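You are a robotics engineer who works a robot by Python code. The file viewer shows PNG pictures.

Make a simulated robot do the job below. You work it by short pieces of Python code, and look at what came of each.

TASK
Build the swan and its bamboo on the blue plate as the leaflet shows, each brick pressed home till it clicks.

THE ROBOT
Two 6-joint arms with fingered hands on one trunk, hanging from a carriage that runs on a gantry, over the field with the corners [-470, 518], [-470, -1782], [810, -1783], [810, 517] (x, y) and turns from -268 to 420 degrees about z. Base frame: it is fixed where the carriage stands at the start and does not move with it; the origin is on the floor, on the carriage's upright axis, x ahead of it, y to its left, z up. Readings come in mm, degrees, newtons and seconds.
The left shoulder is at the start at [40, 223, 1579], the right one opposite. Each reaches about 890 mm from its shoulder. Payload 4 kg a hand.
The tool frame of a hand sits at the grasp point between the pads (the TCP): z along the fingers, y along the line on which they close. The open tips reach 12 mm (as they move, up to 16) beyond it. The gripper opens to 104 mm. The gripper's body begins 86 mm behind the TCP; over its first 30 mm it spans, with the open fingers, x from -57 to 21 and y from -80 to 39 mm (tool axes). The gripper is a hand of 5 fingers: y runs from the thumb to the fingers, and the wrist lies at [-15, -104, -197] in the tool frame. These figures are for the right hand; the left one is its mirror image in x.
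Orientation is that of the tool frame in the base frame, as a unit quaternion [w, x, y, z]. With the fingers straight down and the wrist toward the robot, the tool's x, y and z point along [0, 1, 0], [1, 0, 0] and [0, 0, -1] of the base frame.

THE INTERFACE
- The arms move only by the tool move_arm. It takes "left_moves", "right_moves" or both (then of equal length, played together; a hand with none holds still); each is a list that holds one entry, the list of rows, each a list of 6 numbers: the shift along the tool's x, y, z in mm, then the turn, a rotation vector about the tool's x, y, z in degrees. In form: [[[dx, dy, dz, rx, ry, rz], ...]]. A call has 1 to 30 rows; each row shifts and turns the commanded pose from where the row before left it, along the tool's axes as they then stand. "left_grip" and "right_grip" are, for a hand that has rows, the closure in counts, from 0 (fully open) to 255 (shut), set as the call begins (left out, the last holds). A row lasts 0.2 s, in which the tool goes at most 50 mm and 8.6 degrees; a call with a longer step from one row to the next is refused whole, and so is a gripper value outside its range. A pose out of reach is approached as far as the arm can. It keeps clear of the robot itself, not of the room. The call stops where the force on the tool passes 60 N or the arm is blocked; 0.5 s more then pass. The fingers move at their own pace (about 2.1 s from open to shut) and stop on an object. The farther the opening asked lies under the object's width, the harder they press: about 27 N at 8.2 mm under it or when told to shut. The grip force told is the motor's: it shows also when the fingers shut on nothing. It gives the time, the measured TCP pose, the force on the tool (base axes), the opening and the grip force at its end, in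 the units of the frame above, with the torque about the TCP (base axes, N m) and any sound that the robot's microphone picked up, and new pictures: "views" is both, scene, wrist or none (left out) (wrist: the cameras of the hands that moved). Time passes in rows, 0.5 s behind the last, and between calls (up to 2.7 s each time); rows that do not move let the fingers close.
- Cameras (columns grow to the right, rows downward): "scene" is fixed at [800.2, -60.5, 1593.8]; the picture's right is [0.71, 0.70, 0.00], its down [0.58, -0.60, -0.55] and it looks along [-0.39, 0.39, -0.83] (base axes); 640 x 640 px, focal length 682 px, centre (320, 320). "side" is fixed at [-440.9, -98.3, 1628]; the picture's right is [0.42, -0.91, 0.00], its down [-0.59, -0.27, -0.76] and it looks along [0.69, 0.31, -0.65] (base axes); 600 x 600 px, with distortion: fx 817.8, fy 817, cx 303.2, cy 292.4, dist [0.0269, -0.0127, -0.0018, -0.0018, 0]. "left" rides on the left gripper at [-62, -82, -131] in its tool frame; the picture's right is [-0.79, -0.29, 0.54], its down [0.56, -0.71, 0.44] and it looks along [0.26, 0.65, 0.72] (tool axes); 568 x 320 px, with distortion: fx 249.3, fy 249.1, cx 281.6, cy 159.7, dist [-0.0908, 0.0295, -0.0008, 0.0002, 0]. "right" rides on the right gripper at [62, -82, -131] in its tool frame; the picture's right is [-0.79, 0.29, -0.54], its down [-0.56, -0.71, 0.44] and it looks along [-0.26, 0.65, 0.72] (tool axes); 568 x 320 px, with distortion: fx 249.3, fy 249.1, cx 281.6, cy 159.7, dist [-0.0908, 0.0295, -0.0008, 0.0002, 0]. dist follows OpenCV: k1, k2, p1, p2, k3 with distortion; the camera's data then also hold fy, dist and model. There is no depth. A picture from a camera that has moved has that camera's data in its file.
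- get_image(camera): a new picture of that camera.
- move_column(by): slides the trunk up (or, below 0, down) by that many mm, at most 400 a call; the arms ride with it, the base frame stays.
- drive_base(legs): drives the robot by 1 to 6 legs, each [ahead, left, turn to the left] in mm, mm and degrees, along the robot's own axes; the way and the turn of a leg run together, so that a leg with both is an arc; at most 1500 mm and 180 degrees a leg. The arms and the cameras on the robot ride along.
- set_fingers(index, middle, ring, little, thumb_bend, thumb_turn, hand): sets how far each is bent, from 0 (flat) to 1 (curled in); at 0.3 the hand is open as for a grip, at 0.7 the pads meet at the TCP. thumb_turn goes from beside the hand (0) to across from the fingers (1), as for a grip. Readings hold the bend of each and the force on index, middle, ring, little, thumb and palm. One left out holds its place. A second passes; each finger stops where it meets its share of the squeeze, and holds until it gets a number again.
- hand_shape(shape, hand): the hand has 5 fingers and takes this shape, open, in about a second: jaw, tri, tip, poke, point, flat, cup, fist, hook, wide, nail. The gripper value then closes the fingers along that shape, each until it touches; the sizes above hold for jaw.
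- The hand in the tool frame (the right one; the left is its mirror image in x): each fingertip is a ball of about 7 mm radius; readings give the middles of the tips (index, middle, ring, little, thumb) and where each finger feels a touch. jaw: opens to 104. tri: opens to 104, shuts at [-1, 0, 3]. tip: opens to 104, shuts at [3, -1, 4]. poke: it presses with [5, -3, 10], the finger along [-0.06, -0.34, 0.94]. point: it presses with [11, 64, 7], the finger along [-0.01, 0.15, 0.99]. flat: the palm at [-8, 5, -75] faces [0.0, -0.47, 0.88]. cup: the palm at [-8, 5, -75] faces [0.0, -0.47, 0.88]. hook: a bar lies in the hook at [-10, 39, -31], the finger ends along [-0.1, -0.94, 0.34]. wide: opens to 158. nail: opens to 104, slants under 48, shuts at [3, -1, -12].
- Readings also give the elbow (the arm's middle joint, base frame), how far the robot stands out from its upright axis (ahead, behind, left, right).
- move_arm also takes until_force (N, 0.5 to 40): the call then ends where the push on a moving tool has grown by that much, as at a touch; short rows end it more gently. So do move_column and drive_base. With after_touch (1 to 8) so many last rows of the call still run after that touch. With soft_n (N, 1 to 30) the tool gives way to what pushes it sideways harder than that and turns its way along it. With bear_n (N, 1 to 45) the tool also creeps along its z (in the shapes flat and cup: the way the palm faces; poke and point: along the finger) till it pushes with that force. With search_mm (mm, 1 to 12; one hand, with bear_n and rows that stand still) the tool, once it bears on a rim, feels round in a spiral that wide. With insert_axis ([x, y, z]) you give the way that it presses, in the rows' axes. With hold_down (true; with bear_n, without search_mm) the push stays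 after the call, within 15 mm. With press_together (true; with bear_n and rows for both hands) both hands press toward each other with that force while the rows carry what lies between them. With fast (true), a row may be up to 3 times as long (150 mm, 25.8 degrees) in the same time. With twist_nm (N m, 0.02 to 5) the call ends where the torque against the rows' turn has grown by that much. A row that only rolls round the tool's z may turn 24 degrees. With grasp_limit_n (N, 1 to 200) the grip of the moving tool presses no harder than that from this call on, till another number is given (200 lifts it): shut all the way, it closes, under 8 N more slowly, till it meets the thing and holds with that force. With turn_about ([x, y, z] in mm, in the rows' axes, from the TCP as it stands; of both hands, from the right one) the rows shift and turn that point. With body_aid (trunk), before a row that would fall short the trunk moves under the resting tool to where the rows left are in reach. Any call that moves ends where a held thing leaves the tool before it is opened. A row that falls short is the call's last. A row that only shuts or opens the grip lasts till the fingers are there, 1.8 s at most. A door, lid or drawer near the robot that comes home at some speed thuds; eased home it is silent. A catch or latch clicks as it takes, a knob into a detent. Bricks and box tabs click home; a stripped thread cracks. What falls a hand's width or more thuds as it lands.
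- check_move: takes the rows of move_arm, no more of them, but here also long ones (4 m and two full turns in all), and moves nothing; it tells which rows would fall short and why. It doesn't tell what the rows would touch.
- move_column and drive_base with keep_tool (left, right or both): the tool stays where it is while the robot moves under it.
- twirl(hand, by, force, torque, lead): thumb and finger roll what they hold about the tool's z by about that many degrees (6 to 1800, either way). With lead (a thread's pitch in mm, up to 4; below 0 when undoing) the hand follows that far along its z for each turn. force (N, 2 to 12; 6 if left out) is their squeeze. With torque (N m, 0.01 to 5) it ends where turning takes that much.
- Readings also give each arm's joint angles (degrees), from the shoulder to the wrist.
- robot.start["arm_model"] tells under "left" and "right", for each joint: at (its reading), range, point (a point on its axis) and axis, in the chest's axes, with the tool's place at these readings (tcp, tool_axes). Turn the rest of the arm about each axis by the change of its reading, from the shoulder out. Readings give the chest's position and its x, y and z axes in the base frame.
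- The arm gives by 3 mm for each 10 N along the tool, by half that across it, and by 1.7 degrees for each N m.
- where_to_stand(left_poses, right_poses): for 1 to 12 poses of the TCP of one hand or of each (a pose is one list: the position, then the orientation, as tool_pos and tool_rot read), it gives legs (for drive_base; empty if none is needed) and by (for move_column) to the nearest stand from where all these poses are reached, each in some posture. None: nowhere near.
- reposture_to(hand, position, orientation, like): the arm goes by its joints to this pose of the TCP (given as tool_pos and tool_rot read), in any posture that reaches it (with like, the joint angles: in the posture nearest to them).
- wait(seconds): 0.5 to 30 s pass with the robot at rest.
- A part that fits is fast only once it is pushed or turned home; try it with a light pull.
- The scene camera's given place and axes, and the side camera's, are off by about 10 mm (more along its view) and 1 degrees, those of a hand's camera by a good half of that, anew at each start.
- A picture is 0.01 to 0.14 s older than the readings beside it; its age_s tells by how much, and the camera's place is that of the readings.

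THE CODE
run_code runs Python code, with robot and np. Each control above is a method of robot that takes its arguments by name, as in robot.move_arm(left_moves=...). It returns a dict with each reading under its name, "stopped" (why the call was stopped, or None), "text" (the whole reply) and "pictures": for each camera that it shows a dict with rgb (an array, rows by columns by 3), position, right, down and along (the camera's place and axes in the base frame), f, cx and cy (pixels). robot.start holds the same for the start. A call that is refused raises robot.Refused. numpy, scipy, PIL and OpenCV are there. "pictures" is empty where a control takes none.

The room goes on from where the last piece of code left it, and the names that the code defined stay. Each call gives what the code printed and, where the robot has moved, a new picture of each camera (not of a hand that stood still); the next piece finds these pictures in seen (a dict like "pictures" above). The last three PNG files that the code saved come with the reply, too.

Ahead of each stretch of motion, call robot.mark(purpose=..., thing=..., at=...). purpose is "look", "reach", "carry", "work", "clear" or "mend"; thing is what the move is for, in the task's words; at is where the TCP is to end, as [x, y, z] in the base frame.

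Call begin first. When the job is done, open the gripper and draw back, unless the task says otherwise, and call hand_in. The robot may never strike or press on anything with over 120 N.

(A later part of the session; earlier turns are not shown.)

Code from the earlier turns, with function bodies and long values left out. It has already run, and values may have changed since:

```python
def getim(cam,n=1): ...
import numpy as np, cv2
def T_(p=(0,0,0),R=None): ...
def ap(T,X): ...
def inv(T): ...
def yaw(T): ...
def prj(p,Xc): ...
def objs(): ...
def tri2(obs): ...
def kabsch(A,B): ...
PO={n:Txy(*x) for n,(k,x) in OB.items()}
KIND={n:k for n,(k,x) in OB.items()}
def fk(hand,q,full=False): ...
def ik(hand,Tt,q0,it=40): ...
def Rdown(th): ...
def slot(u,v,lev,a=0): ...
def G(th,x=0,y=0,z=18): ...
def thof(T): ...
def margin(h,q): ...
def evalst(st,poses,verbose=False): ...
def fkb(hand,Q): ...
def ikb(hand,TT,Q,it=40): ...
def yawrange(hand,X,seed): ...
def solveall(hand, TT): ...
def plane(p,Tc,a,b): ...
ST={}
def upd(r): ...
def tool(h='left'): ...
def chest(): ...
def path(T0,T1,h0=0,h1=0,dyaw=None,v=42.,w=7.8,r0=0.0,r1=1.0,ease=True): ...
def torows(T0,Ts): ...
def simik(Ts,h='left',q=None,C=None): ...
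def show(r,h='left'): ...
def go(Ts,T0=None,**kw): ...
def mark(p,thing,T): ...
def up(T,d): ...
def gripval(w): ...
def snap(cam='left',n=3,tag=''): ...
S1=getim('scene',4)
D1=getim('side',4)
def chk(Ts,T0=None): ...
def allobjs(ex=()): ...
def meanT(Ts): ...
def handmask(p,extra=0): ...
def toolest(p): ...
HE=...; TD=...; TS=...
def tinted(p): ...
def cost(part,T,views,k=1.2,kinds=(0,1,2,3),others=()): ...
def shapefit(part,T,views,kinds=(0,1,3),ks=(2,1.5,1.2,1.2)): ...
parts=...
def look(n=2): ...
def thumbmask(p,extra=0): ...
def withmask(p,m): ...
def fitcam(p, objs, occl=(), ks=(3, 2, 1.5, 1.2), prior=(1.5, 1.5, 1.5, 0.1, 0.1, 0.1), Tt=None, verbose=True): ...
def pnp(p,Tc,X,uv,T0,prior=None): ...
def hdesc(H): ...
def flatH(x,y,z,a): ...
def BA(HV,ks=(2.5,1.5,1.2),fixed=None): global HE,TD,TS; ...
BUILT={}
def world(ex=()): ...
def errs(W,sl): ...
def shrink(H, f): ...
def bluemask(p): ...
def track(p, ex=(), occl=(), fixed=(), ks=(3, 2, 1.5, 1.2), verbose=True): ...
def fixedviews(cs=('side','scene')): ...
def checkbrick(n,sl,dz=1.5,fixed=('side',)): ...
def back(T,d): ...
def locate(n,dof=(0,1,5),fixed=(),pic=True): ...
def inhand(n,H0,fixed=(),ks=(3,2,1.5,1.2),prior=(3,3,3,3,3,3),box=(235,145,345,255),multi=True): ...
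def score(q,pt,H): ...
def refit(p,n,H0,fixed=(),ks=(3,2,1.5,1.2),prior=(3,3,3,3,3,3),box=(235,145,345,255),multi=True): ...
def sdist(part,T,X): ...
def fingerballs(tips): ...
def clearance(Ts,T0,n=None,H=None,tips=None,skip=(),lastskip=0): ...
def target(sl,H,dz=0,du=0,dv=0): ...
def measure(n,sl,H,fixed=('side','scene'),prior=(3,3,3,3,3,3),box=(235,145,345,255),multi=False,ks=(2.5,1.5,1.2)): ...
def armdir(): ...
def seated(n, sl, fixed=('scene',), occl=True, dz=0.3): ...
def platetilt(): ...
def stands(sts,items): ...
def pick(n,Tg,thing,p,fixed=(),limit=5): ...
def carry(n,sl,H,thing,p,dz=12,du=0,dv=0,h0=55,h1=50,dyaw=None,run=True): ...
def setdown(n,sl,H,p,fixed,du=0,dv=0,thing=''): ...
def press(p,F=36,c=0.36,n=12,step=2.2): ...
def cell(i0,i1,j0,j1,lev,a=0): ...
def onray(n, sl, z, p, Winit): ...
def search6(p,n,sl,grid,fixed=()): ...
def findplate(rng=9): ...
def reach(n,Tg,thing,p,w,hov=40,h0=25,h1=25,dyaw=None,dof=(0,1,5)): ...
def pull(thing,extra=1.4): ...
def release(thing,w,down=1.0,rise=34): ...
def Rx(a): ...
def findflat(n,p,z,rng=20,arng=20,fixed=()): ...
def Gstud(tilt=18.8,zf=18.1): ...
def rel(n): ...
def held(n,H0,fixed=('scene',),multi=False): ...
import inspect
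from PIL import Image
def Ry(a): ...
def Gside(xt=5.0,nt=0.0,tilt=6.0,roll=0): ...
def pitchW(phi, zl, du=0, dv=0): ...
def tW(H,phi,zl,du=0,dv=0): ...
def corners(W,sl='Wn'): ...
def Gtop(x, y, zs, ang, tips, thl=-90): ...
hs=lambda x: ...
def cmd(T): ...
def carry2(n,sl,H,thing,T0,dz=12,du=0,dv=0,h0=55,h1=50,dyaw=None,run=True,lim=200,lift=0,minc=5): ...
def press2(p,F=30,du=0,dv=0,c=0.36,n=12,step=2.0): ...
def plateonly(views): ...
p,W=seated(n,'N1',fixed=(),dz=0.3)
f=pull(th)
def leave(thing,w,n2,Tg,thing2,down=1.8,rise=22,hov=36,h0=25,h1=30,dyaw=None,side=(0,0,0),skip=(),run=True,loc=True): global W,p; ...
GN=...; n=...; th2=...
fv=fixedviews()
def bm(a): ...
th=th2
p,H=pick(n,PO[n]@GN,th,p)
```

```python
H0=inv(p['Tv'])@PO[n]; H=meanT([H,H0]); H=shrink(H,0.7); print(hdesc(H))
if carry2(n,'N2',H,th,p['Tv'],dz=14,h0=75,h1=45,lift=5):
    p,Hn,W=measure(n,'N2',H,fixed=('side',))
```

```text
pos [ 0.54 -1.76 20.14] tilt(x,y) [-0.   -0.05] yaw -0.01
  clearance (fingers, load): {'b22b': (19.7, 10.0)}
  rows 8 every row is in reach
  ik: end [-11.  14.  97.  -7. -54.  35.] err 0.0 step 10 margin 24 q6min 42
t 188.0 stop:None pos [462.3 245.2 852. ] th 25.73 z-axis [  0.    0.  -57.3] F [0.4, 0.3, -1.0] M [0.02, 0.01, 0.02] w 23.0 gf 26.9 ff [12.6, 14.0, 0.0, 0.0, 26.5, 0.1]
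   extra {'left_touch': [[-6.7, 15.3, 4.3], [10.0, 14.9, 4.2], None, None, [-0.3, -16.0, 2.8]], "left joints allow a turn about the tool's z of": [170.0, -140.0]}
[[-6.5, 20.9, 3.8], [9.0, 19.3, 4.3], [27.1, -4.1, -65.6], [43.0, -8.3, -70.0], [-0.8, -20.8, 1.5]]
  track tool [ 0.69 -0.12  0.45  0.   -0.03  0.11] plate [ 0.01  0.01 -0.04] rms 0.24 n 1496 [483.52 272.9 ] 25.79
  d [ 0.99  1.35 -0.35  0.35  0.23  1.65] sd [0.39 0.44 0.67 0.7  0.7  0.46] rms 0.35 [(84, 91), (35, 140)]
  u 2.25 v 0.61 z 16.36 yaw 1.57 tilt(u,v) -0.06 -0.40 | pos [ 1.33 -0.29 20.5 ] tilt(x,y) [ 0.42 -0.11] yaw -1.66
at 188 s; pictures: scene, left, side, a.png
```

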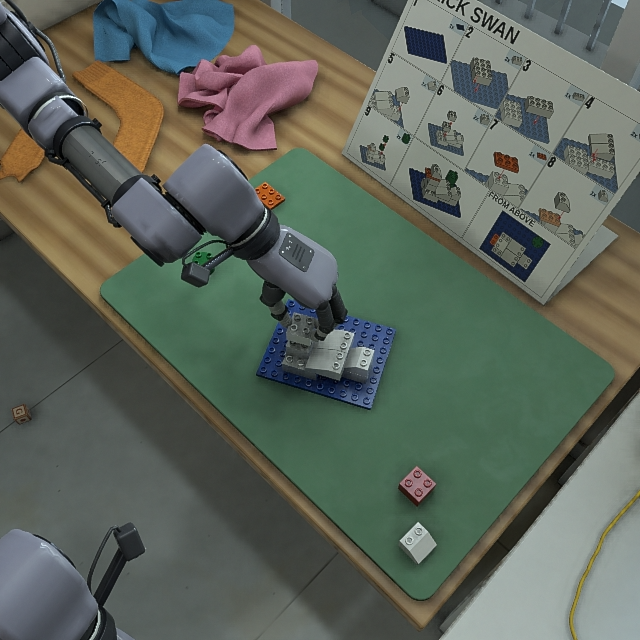

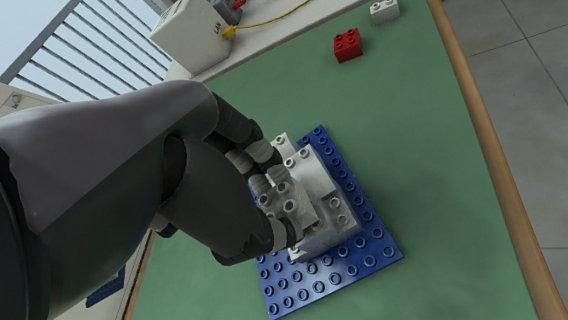

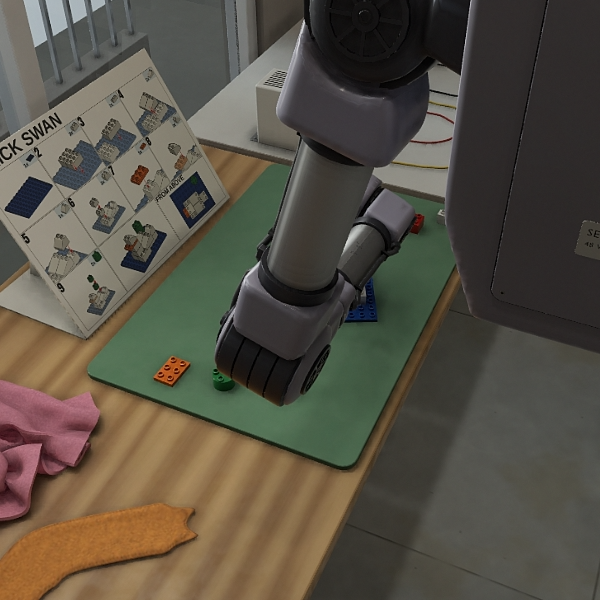

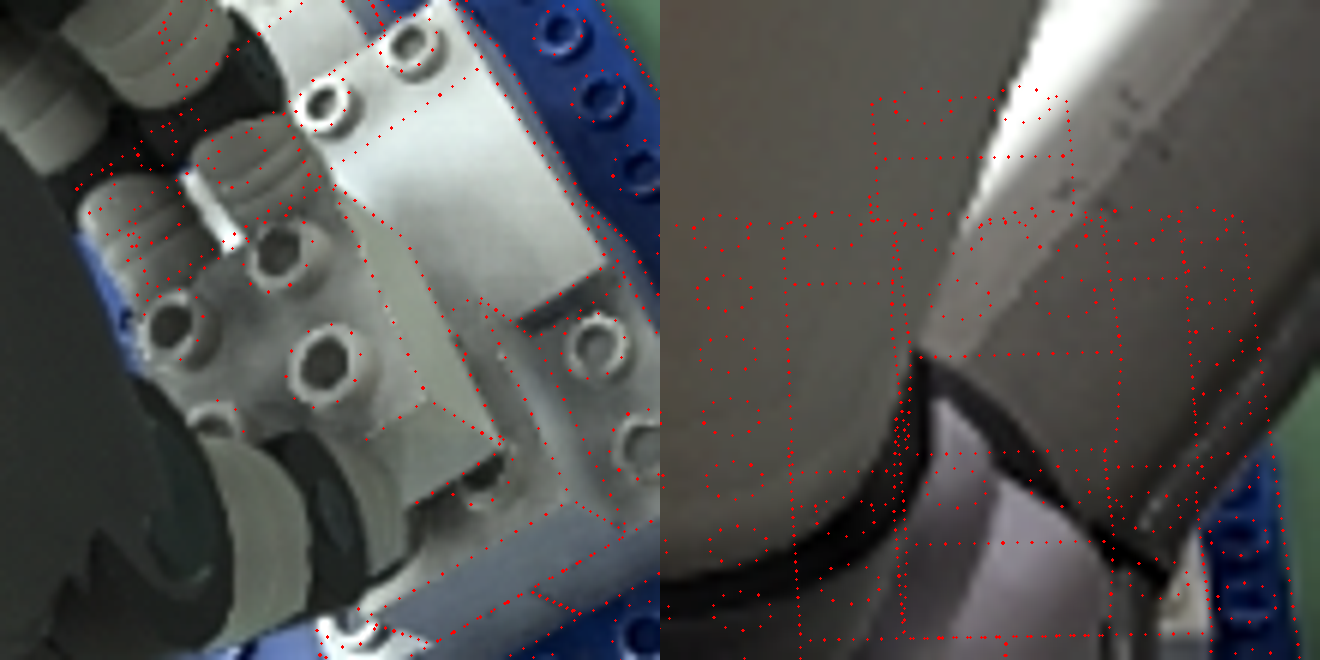

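```python
p,Hn,W=measure(n,'N2',Hn,fixed=('scene',)); H=shrink(Hn,0.7)
p,Hn,W,ok=setdown(n,'N2',H,p,('scene',),thing=th); print(ok, errs(p['Tv']@H,'N2'))
```

```text
track tool [ 0.69 -0.12  0.46 -0.   -0.03  0.11] plate [-0.01  0.    0.01] rms 0.24 n 1482 [483.52 272.9 ] 25.80
  d [-0.26  0.    0.55  0.55  0.28 -0.05] sd [0.2  0.2  0.24 0.62 0.63 0.41] rms 0.32 [(81, 90), (137, 148)]
  u 2.01 v 0.72 z 16.91 yaw 1.51 tilt(u,v) -0.05 -1.02 | pos [ 1.44 -0.51 19.95] tilt(x,y) [ 1.04 -0.12] yaw -1.61
t 189.0 stop:None pos [461.8 244.1 839.8] th 24.24 z-axis [  0.2   -0.54 -57.3 ] F [0.2, -1.1, -0.6] M [-0.02, 0.02, -0.02] w 23.0 gf 26.9 ff [12.7, 14.0, 0.0, 0.0, 26.4, 0.0]
   extra {'left_touch': [[-7.5, 14.8, 2.7], [10.1, 14.8, 3.7], None, None, [0.0, -16.1, 3.1]], "left joints allow a turn about the tool's z of": [180.0, -150.0]}
  track tool [-0.29  0.03 -0.44  0.   -0.    0.01] plate [ 0.02 -0.01  0.02] rms 0.24 n 1395 [483.54 272.89] 25.82
  d [ 0.01 -0.05  0.2   0.64 -0.05  0.07] sd [0.19 0.19 0.25 0.59 0.62 0.36] rms 0.32 [(84, 91), (146, 148)]
  u -0.76 v 0.52 z 4.84 yaw 0.12 tilt(u,v) -0.06 -0.68 | pos [ 1.31 -0.52 19.75] tilt(x,y) [1.29 0.23] yaw -1.68
t 190.7 stop:stopped in row 6 (left hand): the force on the tool changed by as much as was asked; the commanded pose now lies on the row's line, as far along as the tool got pos [460.4 243.6 837.5] th 24.08 z-axis [  0.36  -0.5  -57.3 ] F [1.2, 0.5, 0.6] M [-0.03, -0.05, -0.03] w 23.0 gf 26.6 ff [12.8, 14.2, 0.1, 0.1, 26.1, 0.1]
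   extra {'left_touch': [[-7.1, 15.6, 4.6], [10.1, 15.2, 4.1], None, None, [-0.3, -16.0, 2.2]], "left joints allow a turn about the tool's z of": [180.0, -150.0], 'stopped in row 6 (left hand)': "the force on the tool changed by as much as was asked; the commanded pose now lies on the row's line, as far along as the tool got"}
  track tool [ 1.17  0.01  0.27  0.   -0.1   0.02] plate [-0.93 -0.12 -0.  ] rms 0.25 n 1386 [482.61 272.76] 25.82
  d [-0.13  0.05  0.15  0.4   0.57  0.03] sd [0.19 0.2  0.25 0.6  0.61 0.34] rms 0.32 [(87, 90), (133, 148)]
  u 0.46 v 0.46 z 2.74 yaw 0.08 tilt(u,v) 0.31 -0.60 | pos [ 1.33 -0.61 19.69] tilt(x,y) [ 1.21 -0.31] yaw -1.68
True u 0.57 v 0.48 z 2.48 yaw 0.01 tilt(u,v) 0.09 -0.11
at 191 s; pictures: scene, left, side, a.png
```

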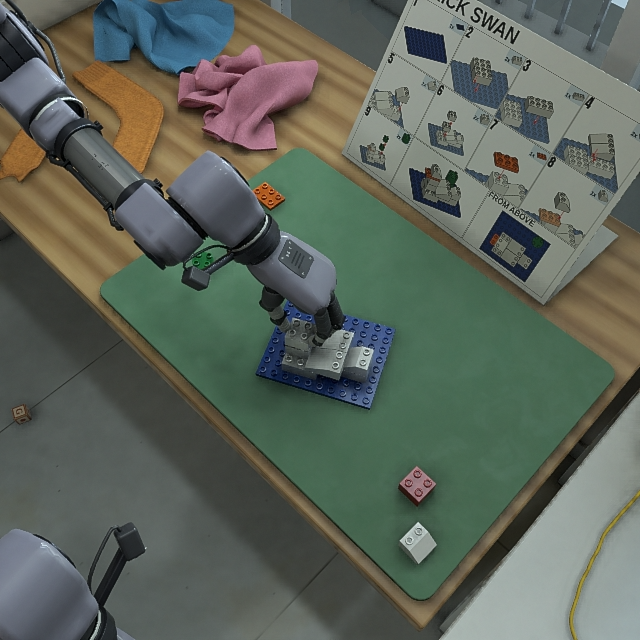

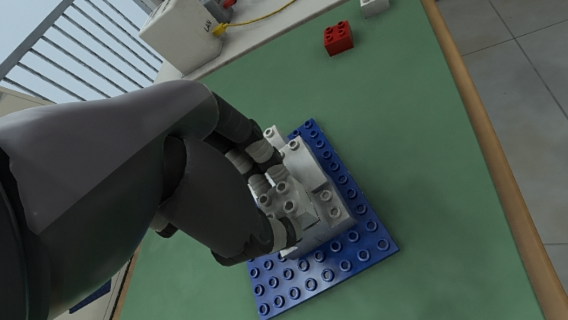

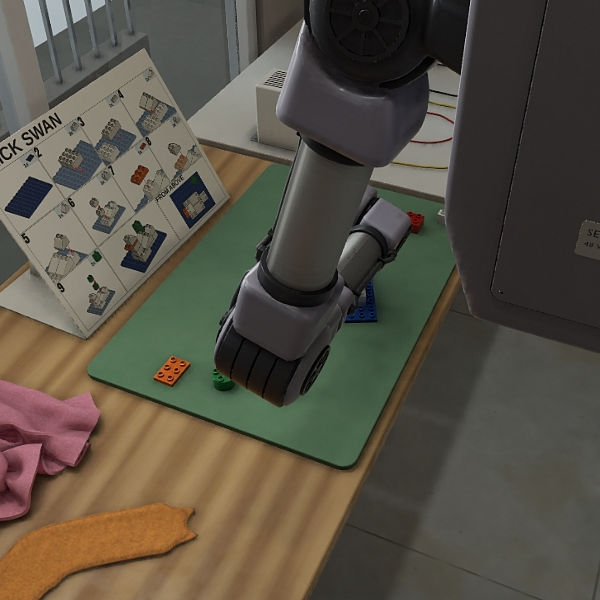

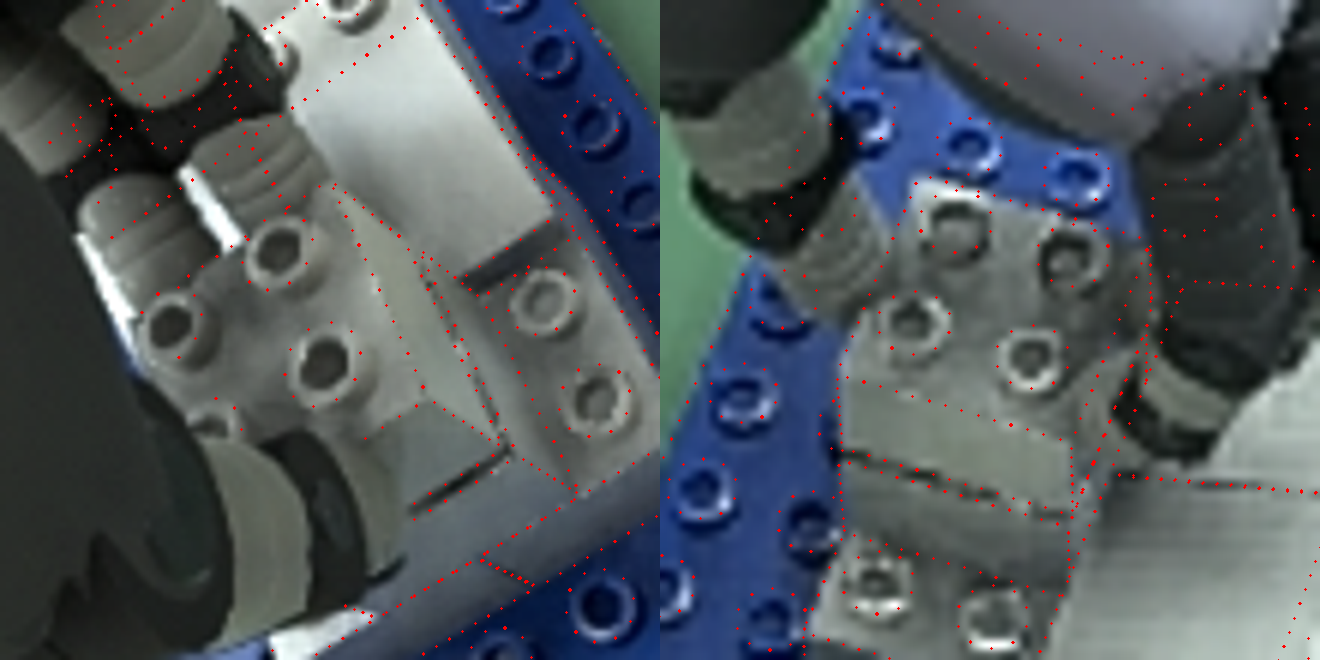

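```python
r=press2(p,28,n=13)
p,W=seated(n,'N2',fixed=('scene',),dz=0.3)
```

```text
t 193.9 stop:stopped in row 13 (left hand): the force on the tool changed by as much as was asked; the commanded pose now lies on the row's line, as far along as the tool got pos [461.8 241.4 833.3] th 24.09 z-axis [  0.93  -0.46 -57.29] F [-0.7, 0.6, 5.1] M [0.07, -0.01, 0.03] w 22.9 gf 26.7 ff [12.1, 14.5, 0.0, 0.1, 26.0, 0.0]
   extra {'left_touch': [[-6.7, 14.1, 2.7], [10.5, 13.3, 2.5], None, None, [-0.2, -17.5, 3.1]], "left joints allow a turn about the tool's z of": [180.0, -150.0], 'heard': 'click', 'stopped in row 13 (left hand)': "the force on the tool changed by as much as was asked; the commanded pose now lies on the row's line, as far along as the tool got"}
[[-6.8, 18.8, 3.2], [10.0, 18.3, 3.0], [27.1, -4.1, -65.6], [43.4, -7.3, -70.4], [0.2, -21.4, 2.7]]
HEARD click
  track tool [ 0.3   0.65 -0.3  -0.01 -0.02  0.04] plate [-1.29 -1.4   0.03] rms 0.24 n 1329 [481.32 271.37] 25.84
  d [ 0.12  0.38 -0.55  0.51 -0.17  0.08] sd [0.2  0.21 0.24 0.63 0.64 0.34] rms 0.31 [(74, 88), (131, 148)]
  u 0.28 v 0.29 z -0.25 yaw 0.08 tilt(u,v) -0.37 -0.39 | pos [ 1.48 -1.48 17.81] tilt(x,y) [ 1.2  -0.36] yaw -1.87
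at 194 s; pictures: scene, left, side, a.png
```

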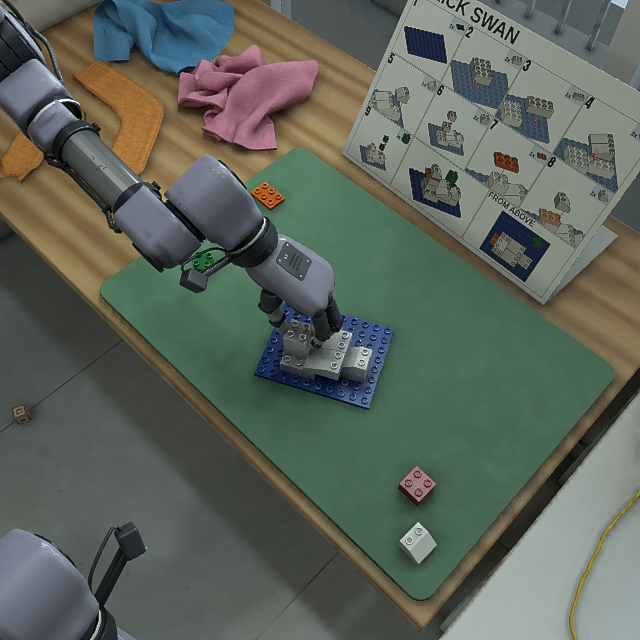

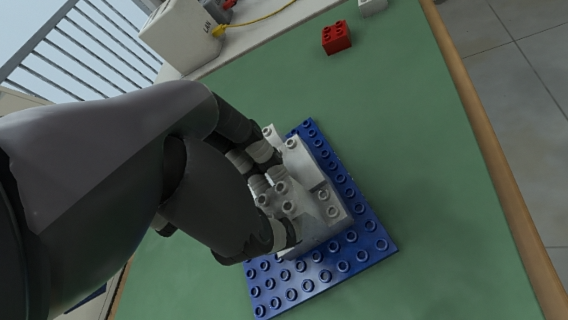

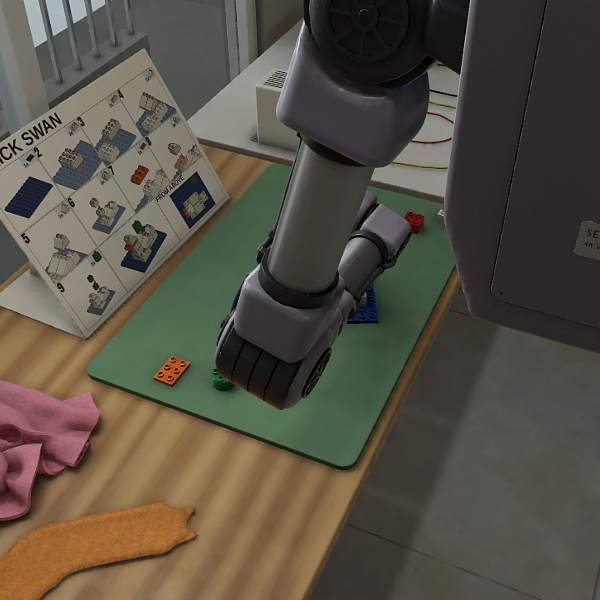

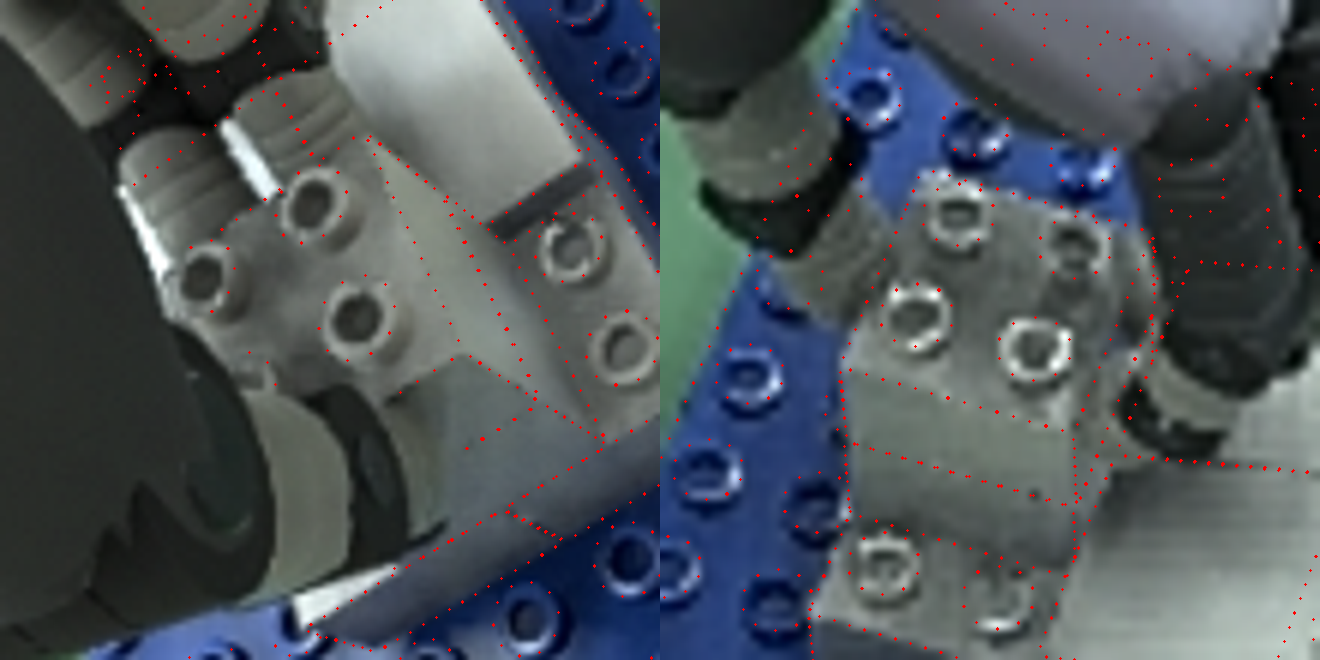

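```python
BUILT['N2']='b22a'
f=pull(th); print('pull',f)
if f<-0.3:
    T0=tool(); Tr=[up(T0,-1.8),up(T0,-1.8),up(T0,3),up(T0,15),up(T0,28)]
    mark('clear',th,Tr[-1]); go(Tr,T0,left_grip=gripval(46))
    n='or'; pt=parts[KIND[n]]; th='beak (orange plate)'
    Tg=PO[n]@G(90,0,0,8)@T_((3,0,0)); mark('reach',th,Tg)
    r=upd(robot.hand_shape(shape='nail',hand='left')); show(r); print(ST['left_fingertips'])
    p=look(); fv=fixedviews(); track(p,ex=(),occl=[],fixed=fv)
    T0=p['Tv']; Ts=path(T0,back(Tg,36),10,35); print(np.array([np.r_[T[:3,3],thof(T)] for T in Ts]).round(1)); chk(Ts+[Tg],T0); print(gripval(42))
```

```text
t 194.9 stop:None pos [460.6 243.6 832.9] th 24.24 z-axis [  0.23  -0.28 -57.3 ] F [0.2, 0.0, -0.7] M [0.05, -0.05, -0.02] w 22.8 gf 26.4 ff [11.2, 13.9, 0.0, 0.0, 25.3, 0.0]
   extra {'left_mean force': [0.25, 0.02, -1.19], 'left_touch': [[-6.6, 14.5, 3.4], [10.4, 14.0, 2.9], None, None, [1.2, -17.0, 2.3]], 'right_mean force': [-0.11, 0.18, 0.08], "left joints allow a turn about the tool's z of": [180.0, -150.0]}
pull -1.19
t 196.4 stop:None pos [459.6 243.9 861.3] th 24.24 z-axis [  0.23  -0.28 -57.3 ] F [0.0, -0.4, -0.1] M [-0.03, -0.01, -0.01] w 46.5 gf 0.1 ff [0.0, 0.0, 0.0, 0.1, 0.1, 0.0]
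   extra {"left joints allow a turn about the tool's z of": [150.0, -120.0]}
t 197.3 stop:None pos [459.8 244.2 861.3] th 24.24 z-axis [  0.23  -0.28 -57.3 ] F [-0.2, 0.0, 0.4] M [-0.01, 0.0, 0.04] w 91.8 gf 0.0 ff [0.0, 0.0, 0.0, 0.0, 0.0, 0.0]
[[-10.3, 56.9, 3.0], [10.3, -4.9, -44.9], [26.3, -7.6, -55.2], [41.4, -9.4, -61.1], [0.1, -58.9, 1.1]]
  track tool [-0.13 -0.22  0.29 -0.05  0.01  0.06] plate [-1.31  0.22 -0.62] rms 0.27 n 1756 [480.01 271.58] 25.23
[[445.7 253.4 864.6  27.6]
 [418.1 272.3 863.8  34.7]
 [390.6 291.2 861.6  41.9]
 [363.  310.2 858.7  49.1]
 [335.4 329.1 855.   56.2]
 [307.9 348.1 850.6  63.4]
 [280.3 367.  845.2  70.6]
 [252.7 385.9 838.1  77.7]
 [225.1 404.9 827.2  84.9]
 [214.3 412.3 814.5  87.7]]
  rows 11 every row is in reach
  ik: end [-35.  29.  88. -14. -59. 112.] err 0.0 step 10 margin 25 q6min 56
152
at 198 s; pictures: scene, left, side
```

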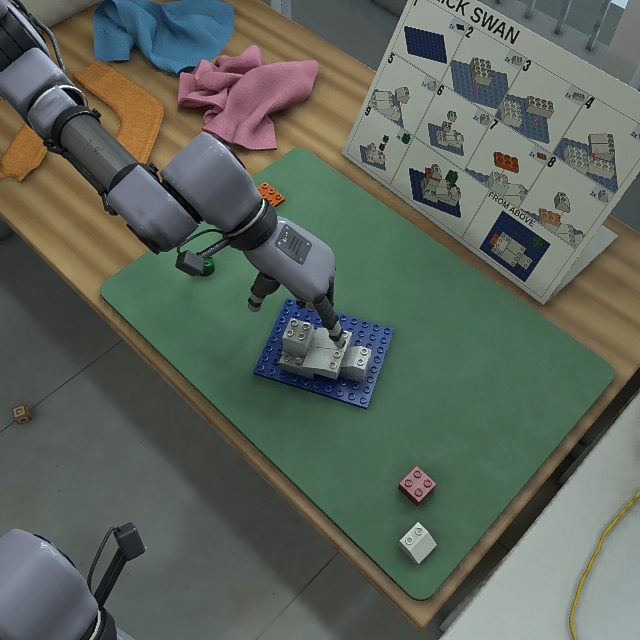

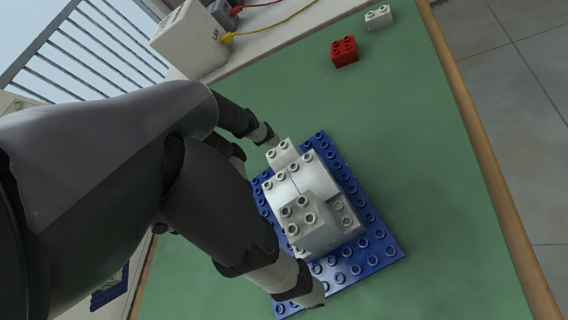

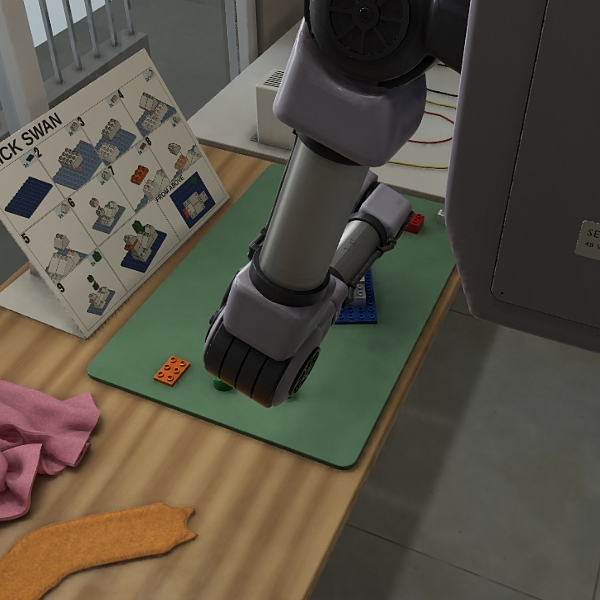

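```python
go(Ts,T0,left_grip=gripval(42)); print(ST['left_fingertips'])
p,W=locate(n,dof=(0,1,5),fixed=[(S1,TS),(D1,TD)]); print(W[:3,3],yaw(W),PO[n][:3,3],yaw(PO[n]))
```

```text
t 200.0 stop:None pos [213.6 412.1 812.9] th 87.71 z-axis [  0.34  -0.12 -57.3 ] F [-0.6, -0.7, 0.4] M [0.02, -0.02, 0.03] w 41.7 gf 0.0 ff [0.0, 0.0, 0.0, 0.1, 0.0, 0.0]
   extra {"left joints allow a turn about the tool's z of": [50.0, -90.0]}
[[-8.6, 27.7, -10.9], [10.4, -4.4, -47.7], [26.3, -7.6, -55.2], [41.4, -9.4, -61.1], [-0.7, -29.1, -13.0]]
  cam d [ 0.55  0.72 -0.39 -0.02 -0.01 -0.  ] sd [0.12 0.18 0.38 0.07 0.06 0.05] rms 0.27 n 197
  d [-0.    0.03  0.07] sd [0.08 0.06 0.24] rms 0.18 [(145, 153), (168, 169), (164, 165)]
  in tool: pos [-3.17 -0.3  42.12] tilt(x,y) [0.28 0.1 ] yaw -0.20
[217.25 412.25 770.45] -2.198664081838675 [217.26 412.23 770.45] -2.2663459126066963
at 200 s; pictures: scene, left, side, a.png
```

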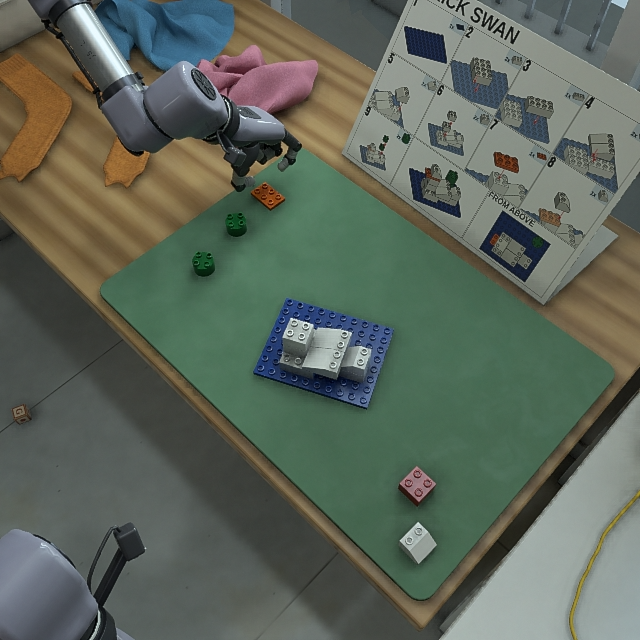

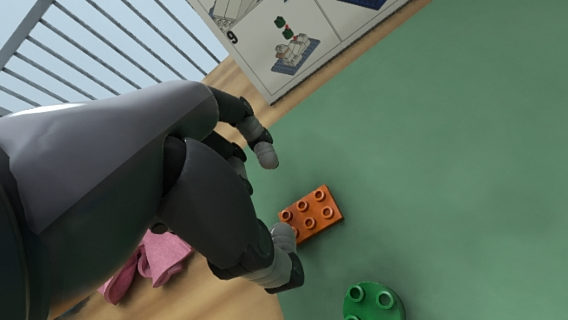

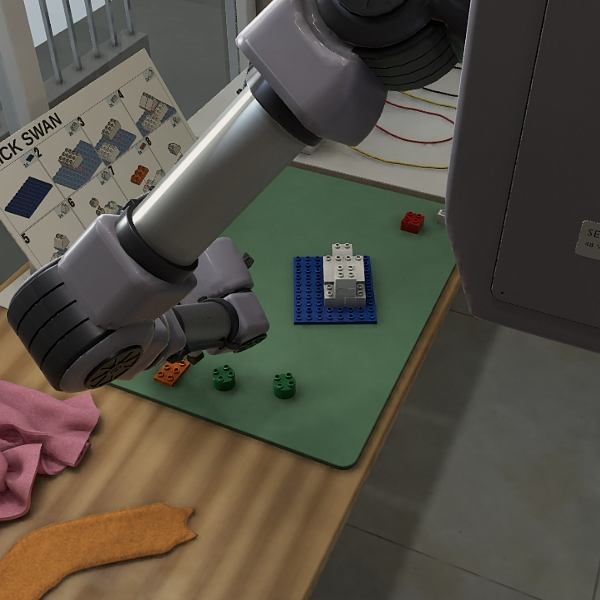

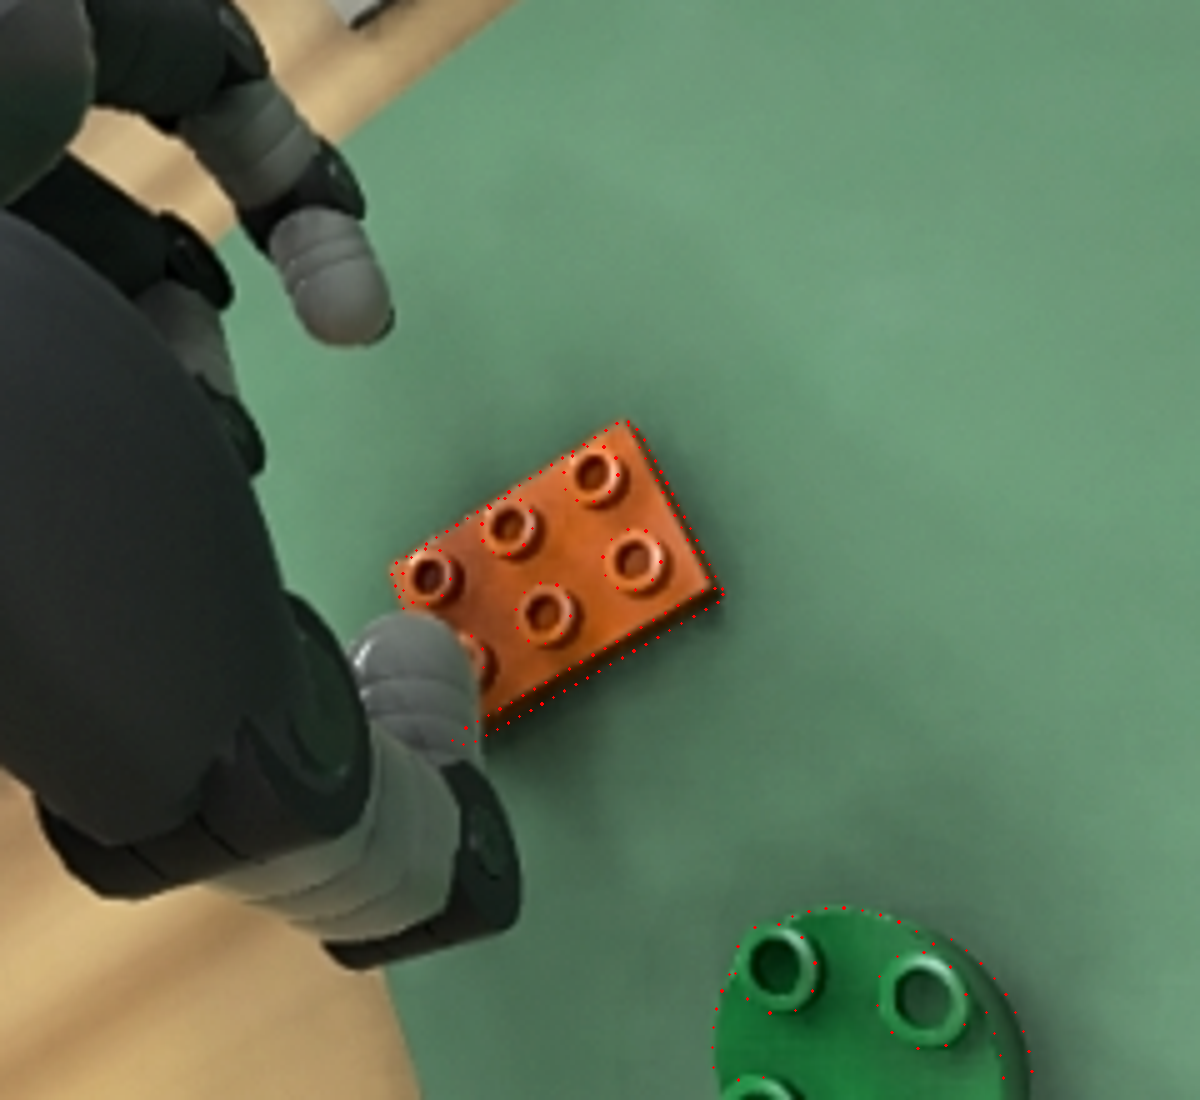

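```python
PO[n]=W
a=robot.get_image(camera='scene')['pictures']['scene']
def grid_on_plane(pp,Tc,Tt,x0,img,box,s):
    from PIL import ImageDraw
    I=Image.fromarray(img).crop(box).resize(((box[2]-box[0])*s,(box[3]-box[1])*s),Image.BICUBIC); I=I.point(lambda v:min(255,int(v*1.7))); d=ImageDraw.Draw(I)
    for y in range(-80,71,10):
        for z in range(-60,1,10):
            uv=prj(pp,ap(inv(Tc)@Tt,np.array([[x0,y,z]],float)))[0]; u,v=(uv[0]+0.5-box[0])*s,(uv[1]+0.5-box[1])*s
            d.ellipse([u-2,v-2,u+2,v+2],fill=(255,0,0)); 
            if z in(-20,-40) and y%20==0: d.text((u+3,v),'%d,%d'%(y,z),fill=(255,255,0))
    return I
I1=grid_on_plane(p,p['Tv']@HE,p['Tv'],-9,p['rgb'],(210,200,330,320),8)
sc=getim('scene',3); I2=grid_on_plane(sc,TS,p['Tv'],-9,sc['rgb'],(210,130,310,230),10)
S=Image.new('RGB',(1960,1000)); S.paste(I1,(0,0)); S.paste(I2,(960,0)); S.save('b.png')
```

```text
at 200 s; pictures: b.png
```

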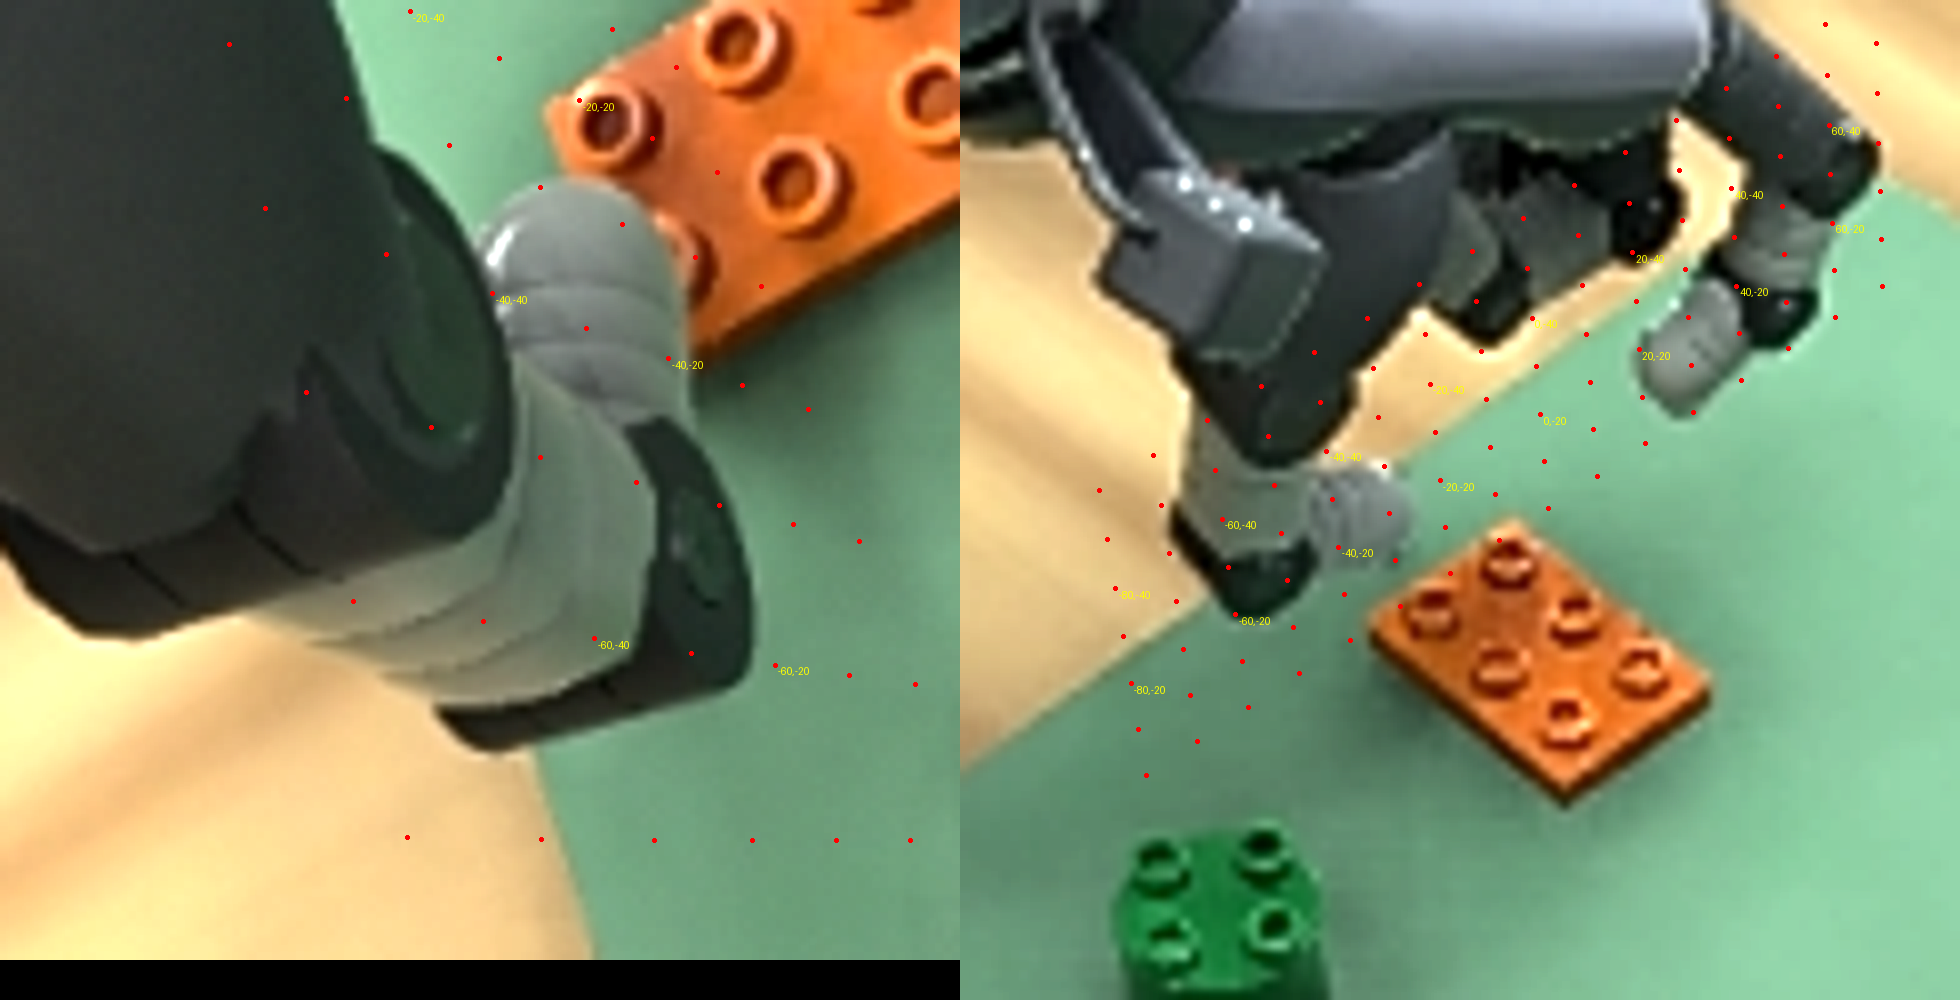

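```python
def Gnail(tips,xoff=-4.0,yoff=0.8,h=8.7,dth=6.0):
    ti,tt=np.array(tips[0]),np.array(tips[4]); d=ti-tt
    Rg=Rdown(90+dth)@Rx(-np.degrees(np.arctan2(d[2],d[1])))
    return T_(np.array([xoff,yoff,h])-Rg@((ti+tt)/2),Rg)
tips=ST['left_fingertips']; GO=Gnail(tips); print(ap(GO,np.array([tips[0],tips[4]])).round(1))
Tg=PO[n]@GO; kn=ap(Tg,np.array([[-9.5,-60,-22],[8,-60,-22.]])); print(kn.round(1),np.linalg.norm(kn[:,:2]-PO['g2'][:2,3],axis=1)-16)
mark('reach',th,Tg); T0=p['Tv']
go(path(T0,up(Tg,10),v=12),T0,left_grip=gripval(38.3)); print(ST['left_fingertips'])
p,W=locate(n,dof=(0,1,5),fixed=[(S1,TS),(D1,TD)])
tips=ST['left_fingertips']; print(ap(inv(W)@p['Tv'],np.array([tips[0],tips[4]])).round(1))
```

```text
[[ -3.   29.5   8.7]
 [ -5.  -27.9   8.7]]
[[222.1 354.  787. ]
 [204.6 352.9 787. ]] [ 5.72 15.82]
t 201.2 stop:None pos [207.9 413.3 778.6] th 94.01 z-axis [ -0.31   2.28 -57.25] F [0.2, 0.3, 0.8] M [0.0, 0.02, -0.01] w 38.4 gf 0.1 ff [0.1, 0.0, 0.0, 0.1, 0.0, 0.0]
   extra {"left joints allow a turn about the tool's z of": [60.0, -80.0]}
[[-7.8, 24.8, -12.4], [10.4, -4.4, -47.7], [26.3, -7.6, -55.2], [41.4, -9.4, -61.1], [-0.4, -28.2, -12.7]]
  cam d [ 0.38  1.43  0.33 -0.01 -0.    0.02] sd [0.12 0.18 0.3  0.06 0.06 0.06] rms 0.29 n 174
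  d [0.02 0.02 0.05] sd [0.07 0.07 0.24] rms 0.19 [(136, 136), (168, 169), (165, 166)]
  in tool: pos [-9.24 -2.81  6.91] tilt(x,y) [-0.36 -2.13] yaw 6.13
[[ -4.2  26.6  20.3]
 [ -5.9 -26.9  18.7]]
at 201 s; pictures: scene, left, side, a.png
```

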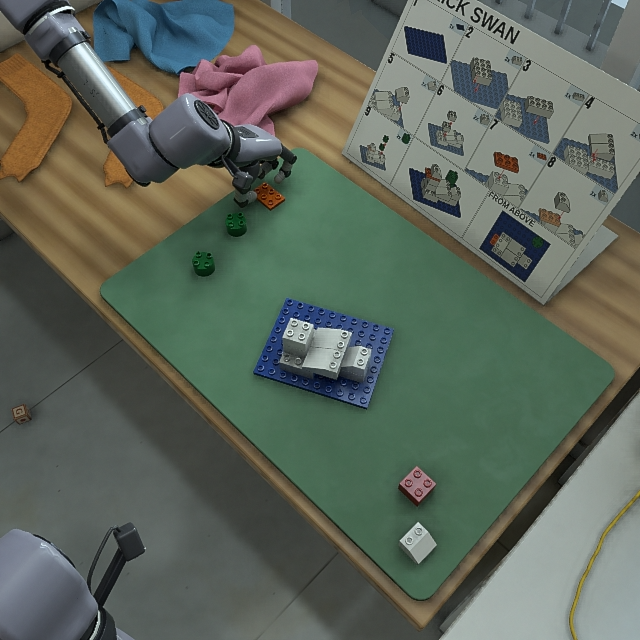

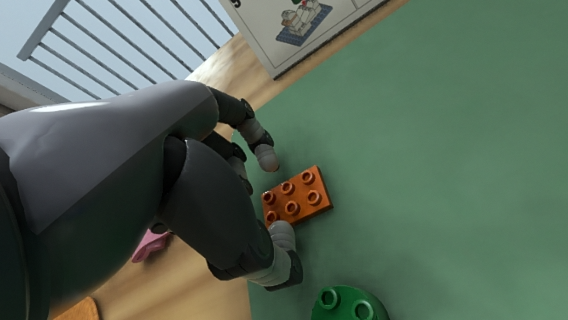

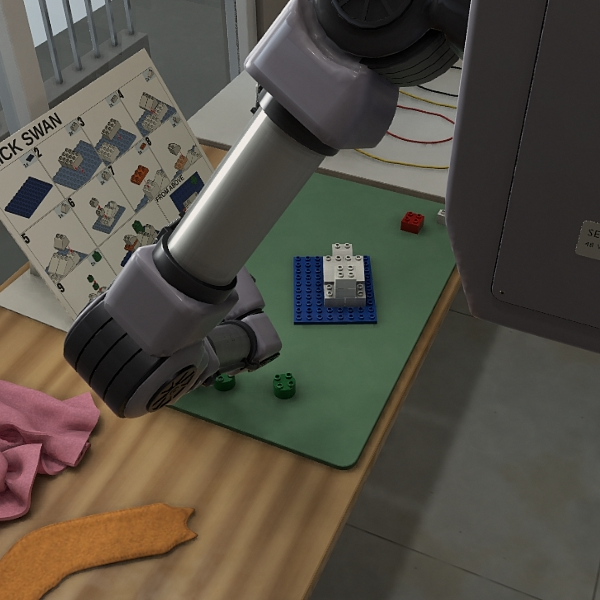

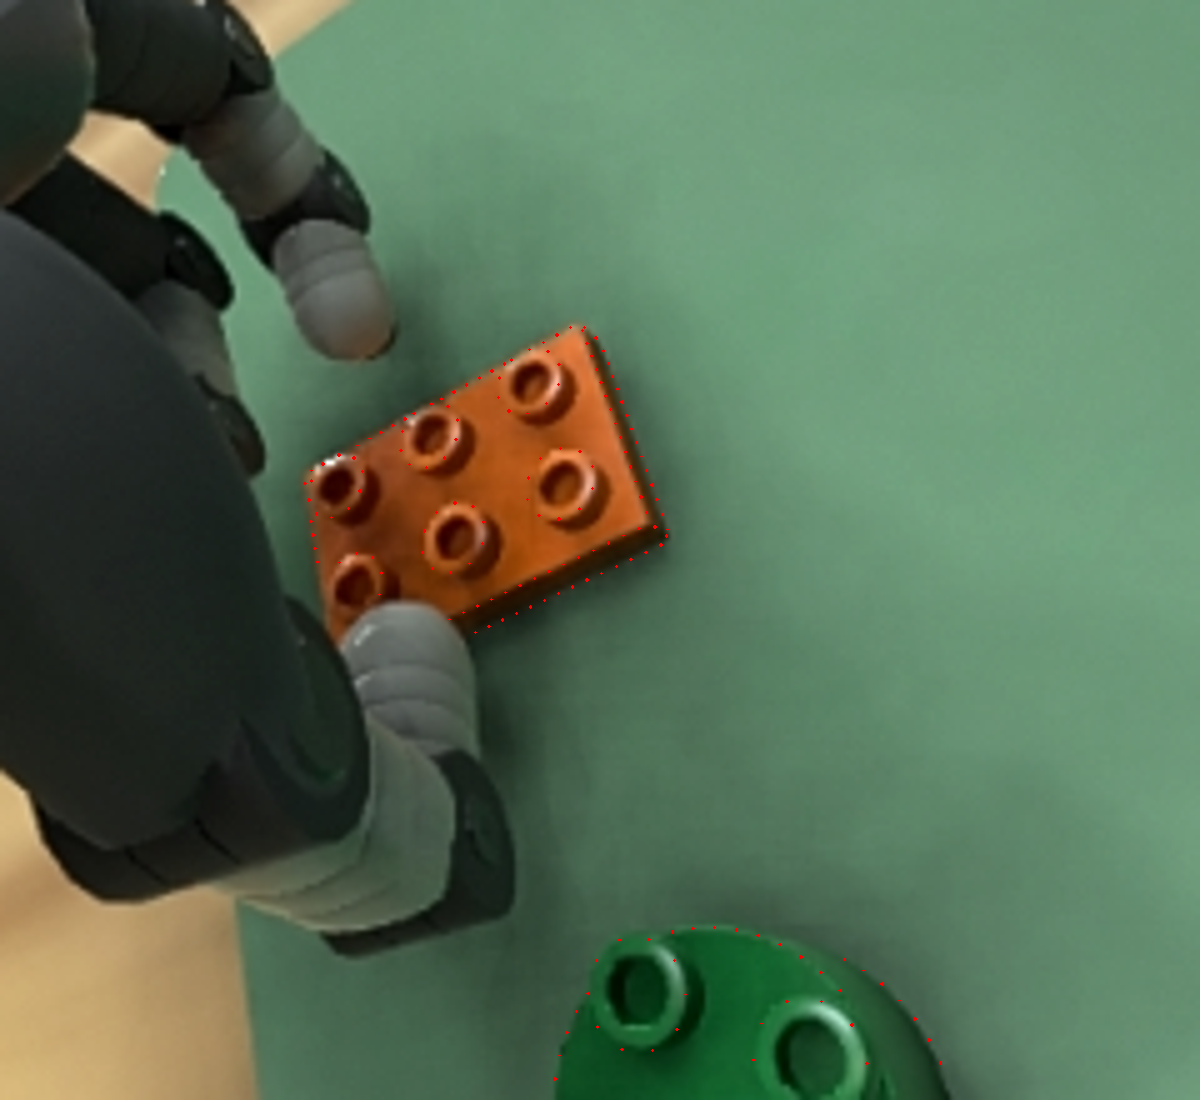

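```python
PO[n]=W; GO=Gnail(tips,xoff=-3.5,yoff=0.4,dth=7.0); Tg=PO[n]@GO; T0=p['Tv']
kn=ap(Tg,np.array([[-9.5,-60.5,-22],[8,-60.5,-22.]])); print(np.linalg.norm(kn[:,:2]-PO['g2'][:2,3],axis=1)-16)
r=go([up(Tg,z) for z in (8,5,3,1.5,0.5,-0.5,-1.5,-2.5,-3.5,-4.5)],T0,until_force=3.5); print(ST['left_fingertips'])
p,W=locate(n,dof=(0,1,5),fixed=[(S1,TS),(D1,TD)])
tips=ST['left_fingertips']; print(ap(inv(W)@p['Tv'],np.array([tips[0],tips[4]])).round(1))
```

```text
[ 5.61 14.34]
t 203.8 stop:stopped in row 10 (left hand): the force on the tool changed by as much as was asked; the commanded pose now lies on the row's line, as far along as the tool got pos [210.2 412.5 765.5] th 94.93 z-axis [ -0.02   0.46 -57.3 ] F [0.2, -0.1, 0.6] M [-0.02, -0.01, -0.01] w 38.7 gf 0.1 ff [0.3, 0.0, 0.0, 0.1, 0.2, 0.1]
   extra {"left joints allow a turn about the tool's z of": [60.0, -90.0], 'stopped in row 10 (left hand)': "the force on the tool changed by as much as was asked; the commanded pose now lies on the row's line, as far along as the tool got"}
[[-8.4, 26.0, -11.8], [10.4, -4.4, -47.7], [26.3, -7.6, -55.2], [41.4, -9.4, -61.1], [-0.9, -27.3, -13.3]]
  cam d [ 0.96  0.8  -0.22 -0.01 -0.01  0.  ] sd [0.13 0.17 0.28 0.06 0.06 0.06] rms 0.24 n 148
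  d [-0.01 -0.   -0.04] sd [0.07 0.07 0.25] rms 0.18 [(112, 113), (168, 169), (165, 166)]
  in tool: pos [-5.97 -1.91 -5.09] tilt(x,y) [ 0.04 -0.47] yaw 6.99
[[ -1.   27.9   6.9]
 [ -1.9 -25.9   8. ]]
at 204 s; pictures: scene, left, side, a.png
```

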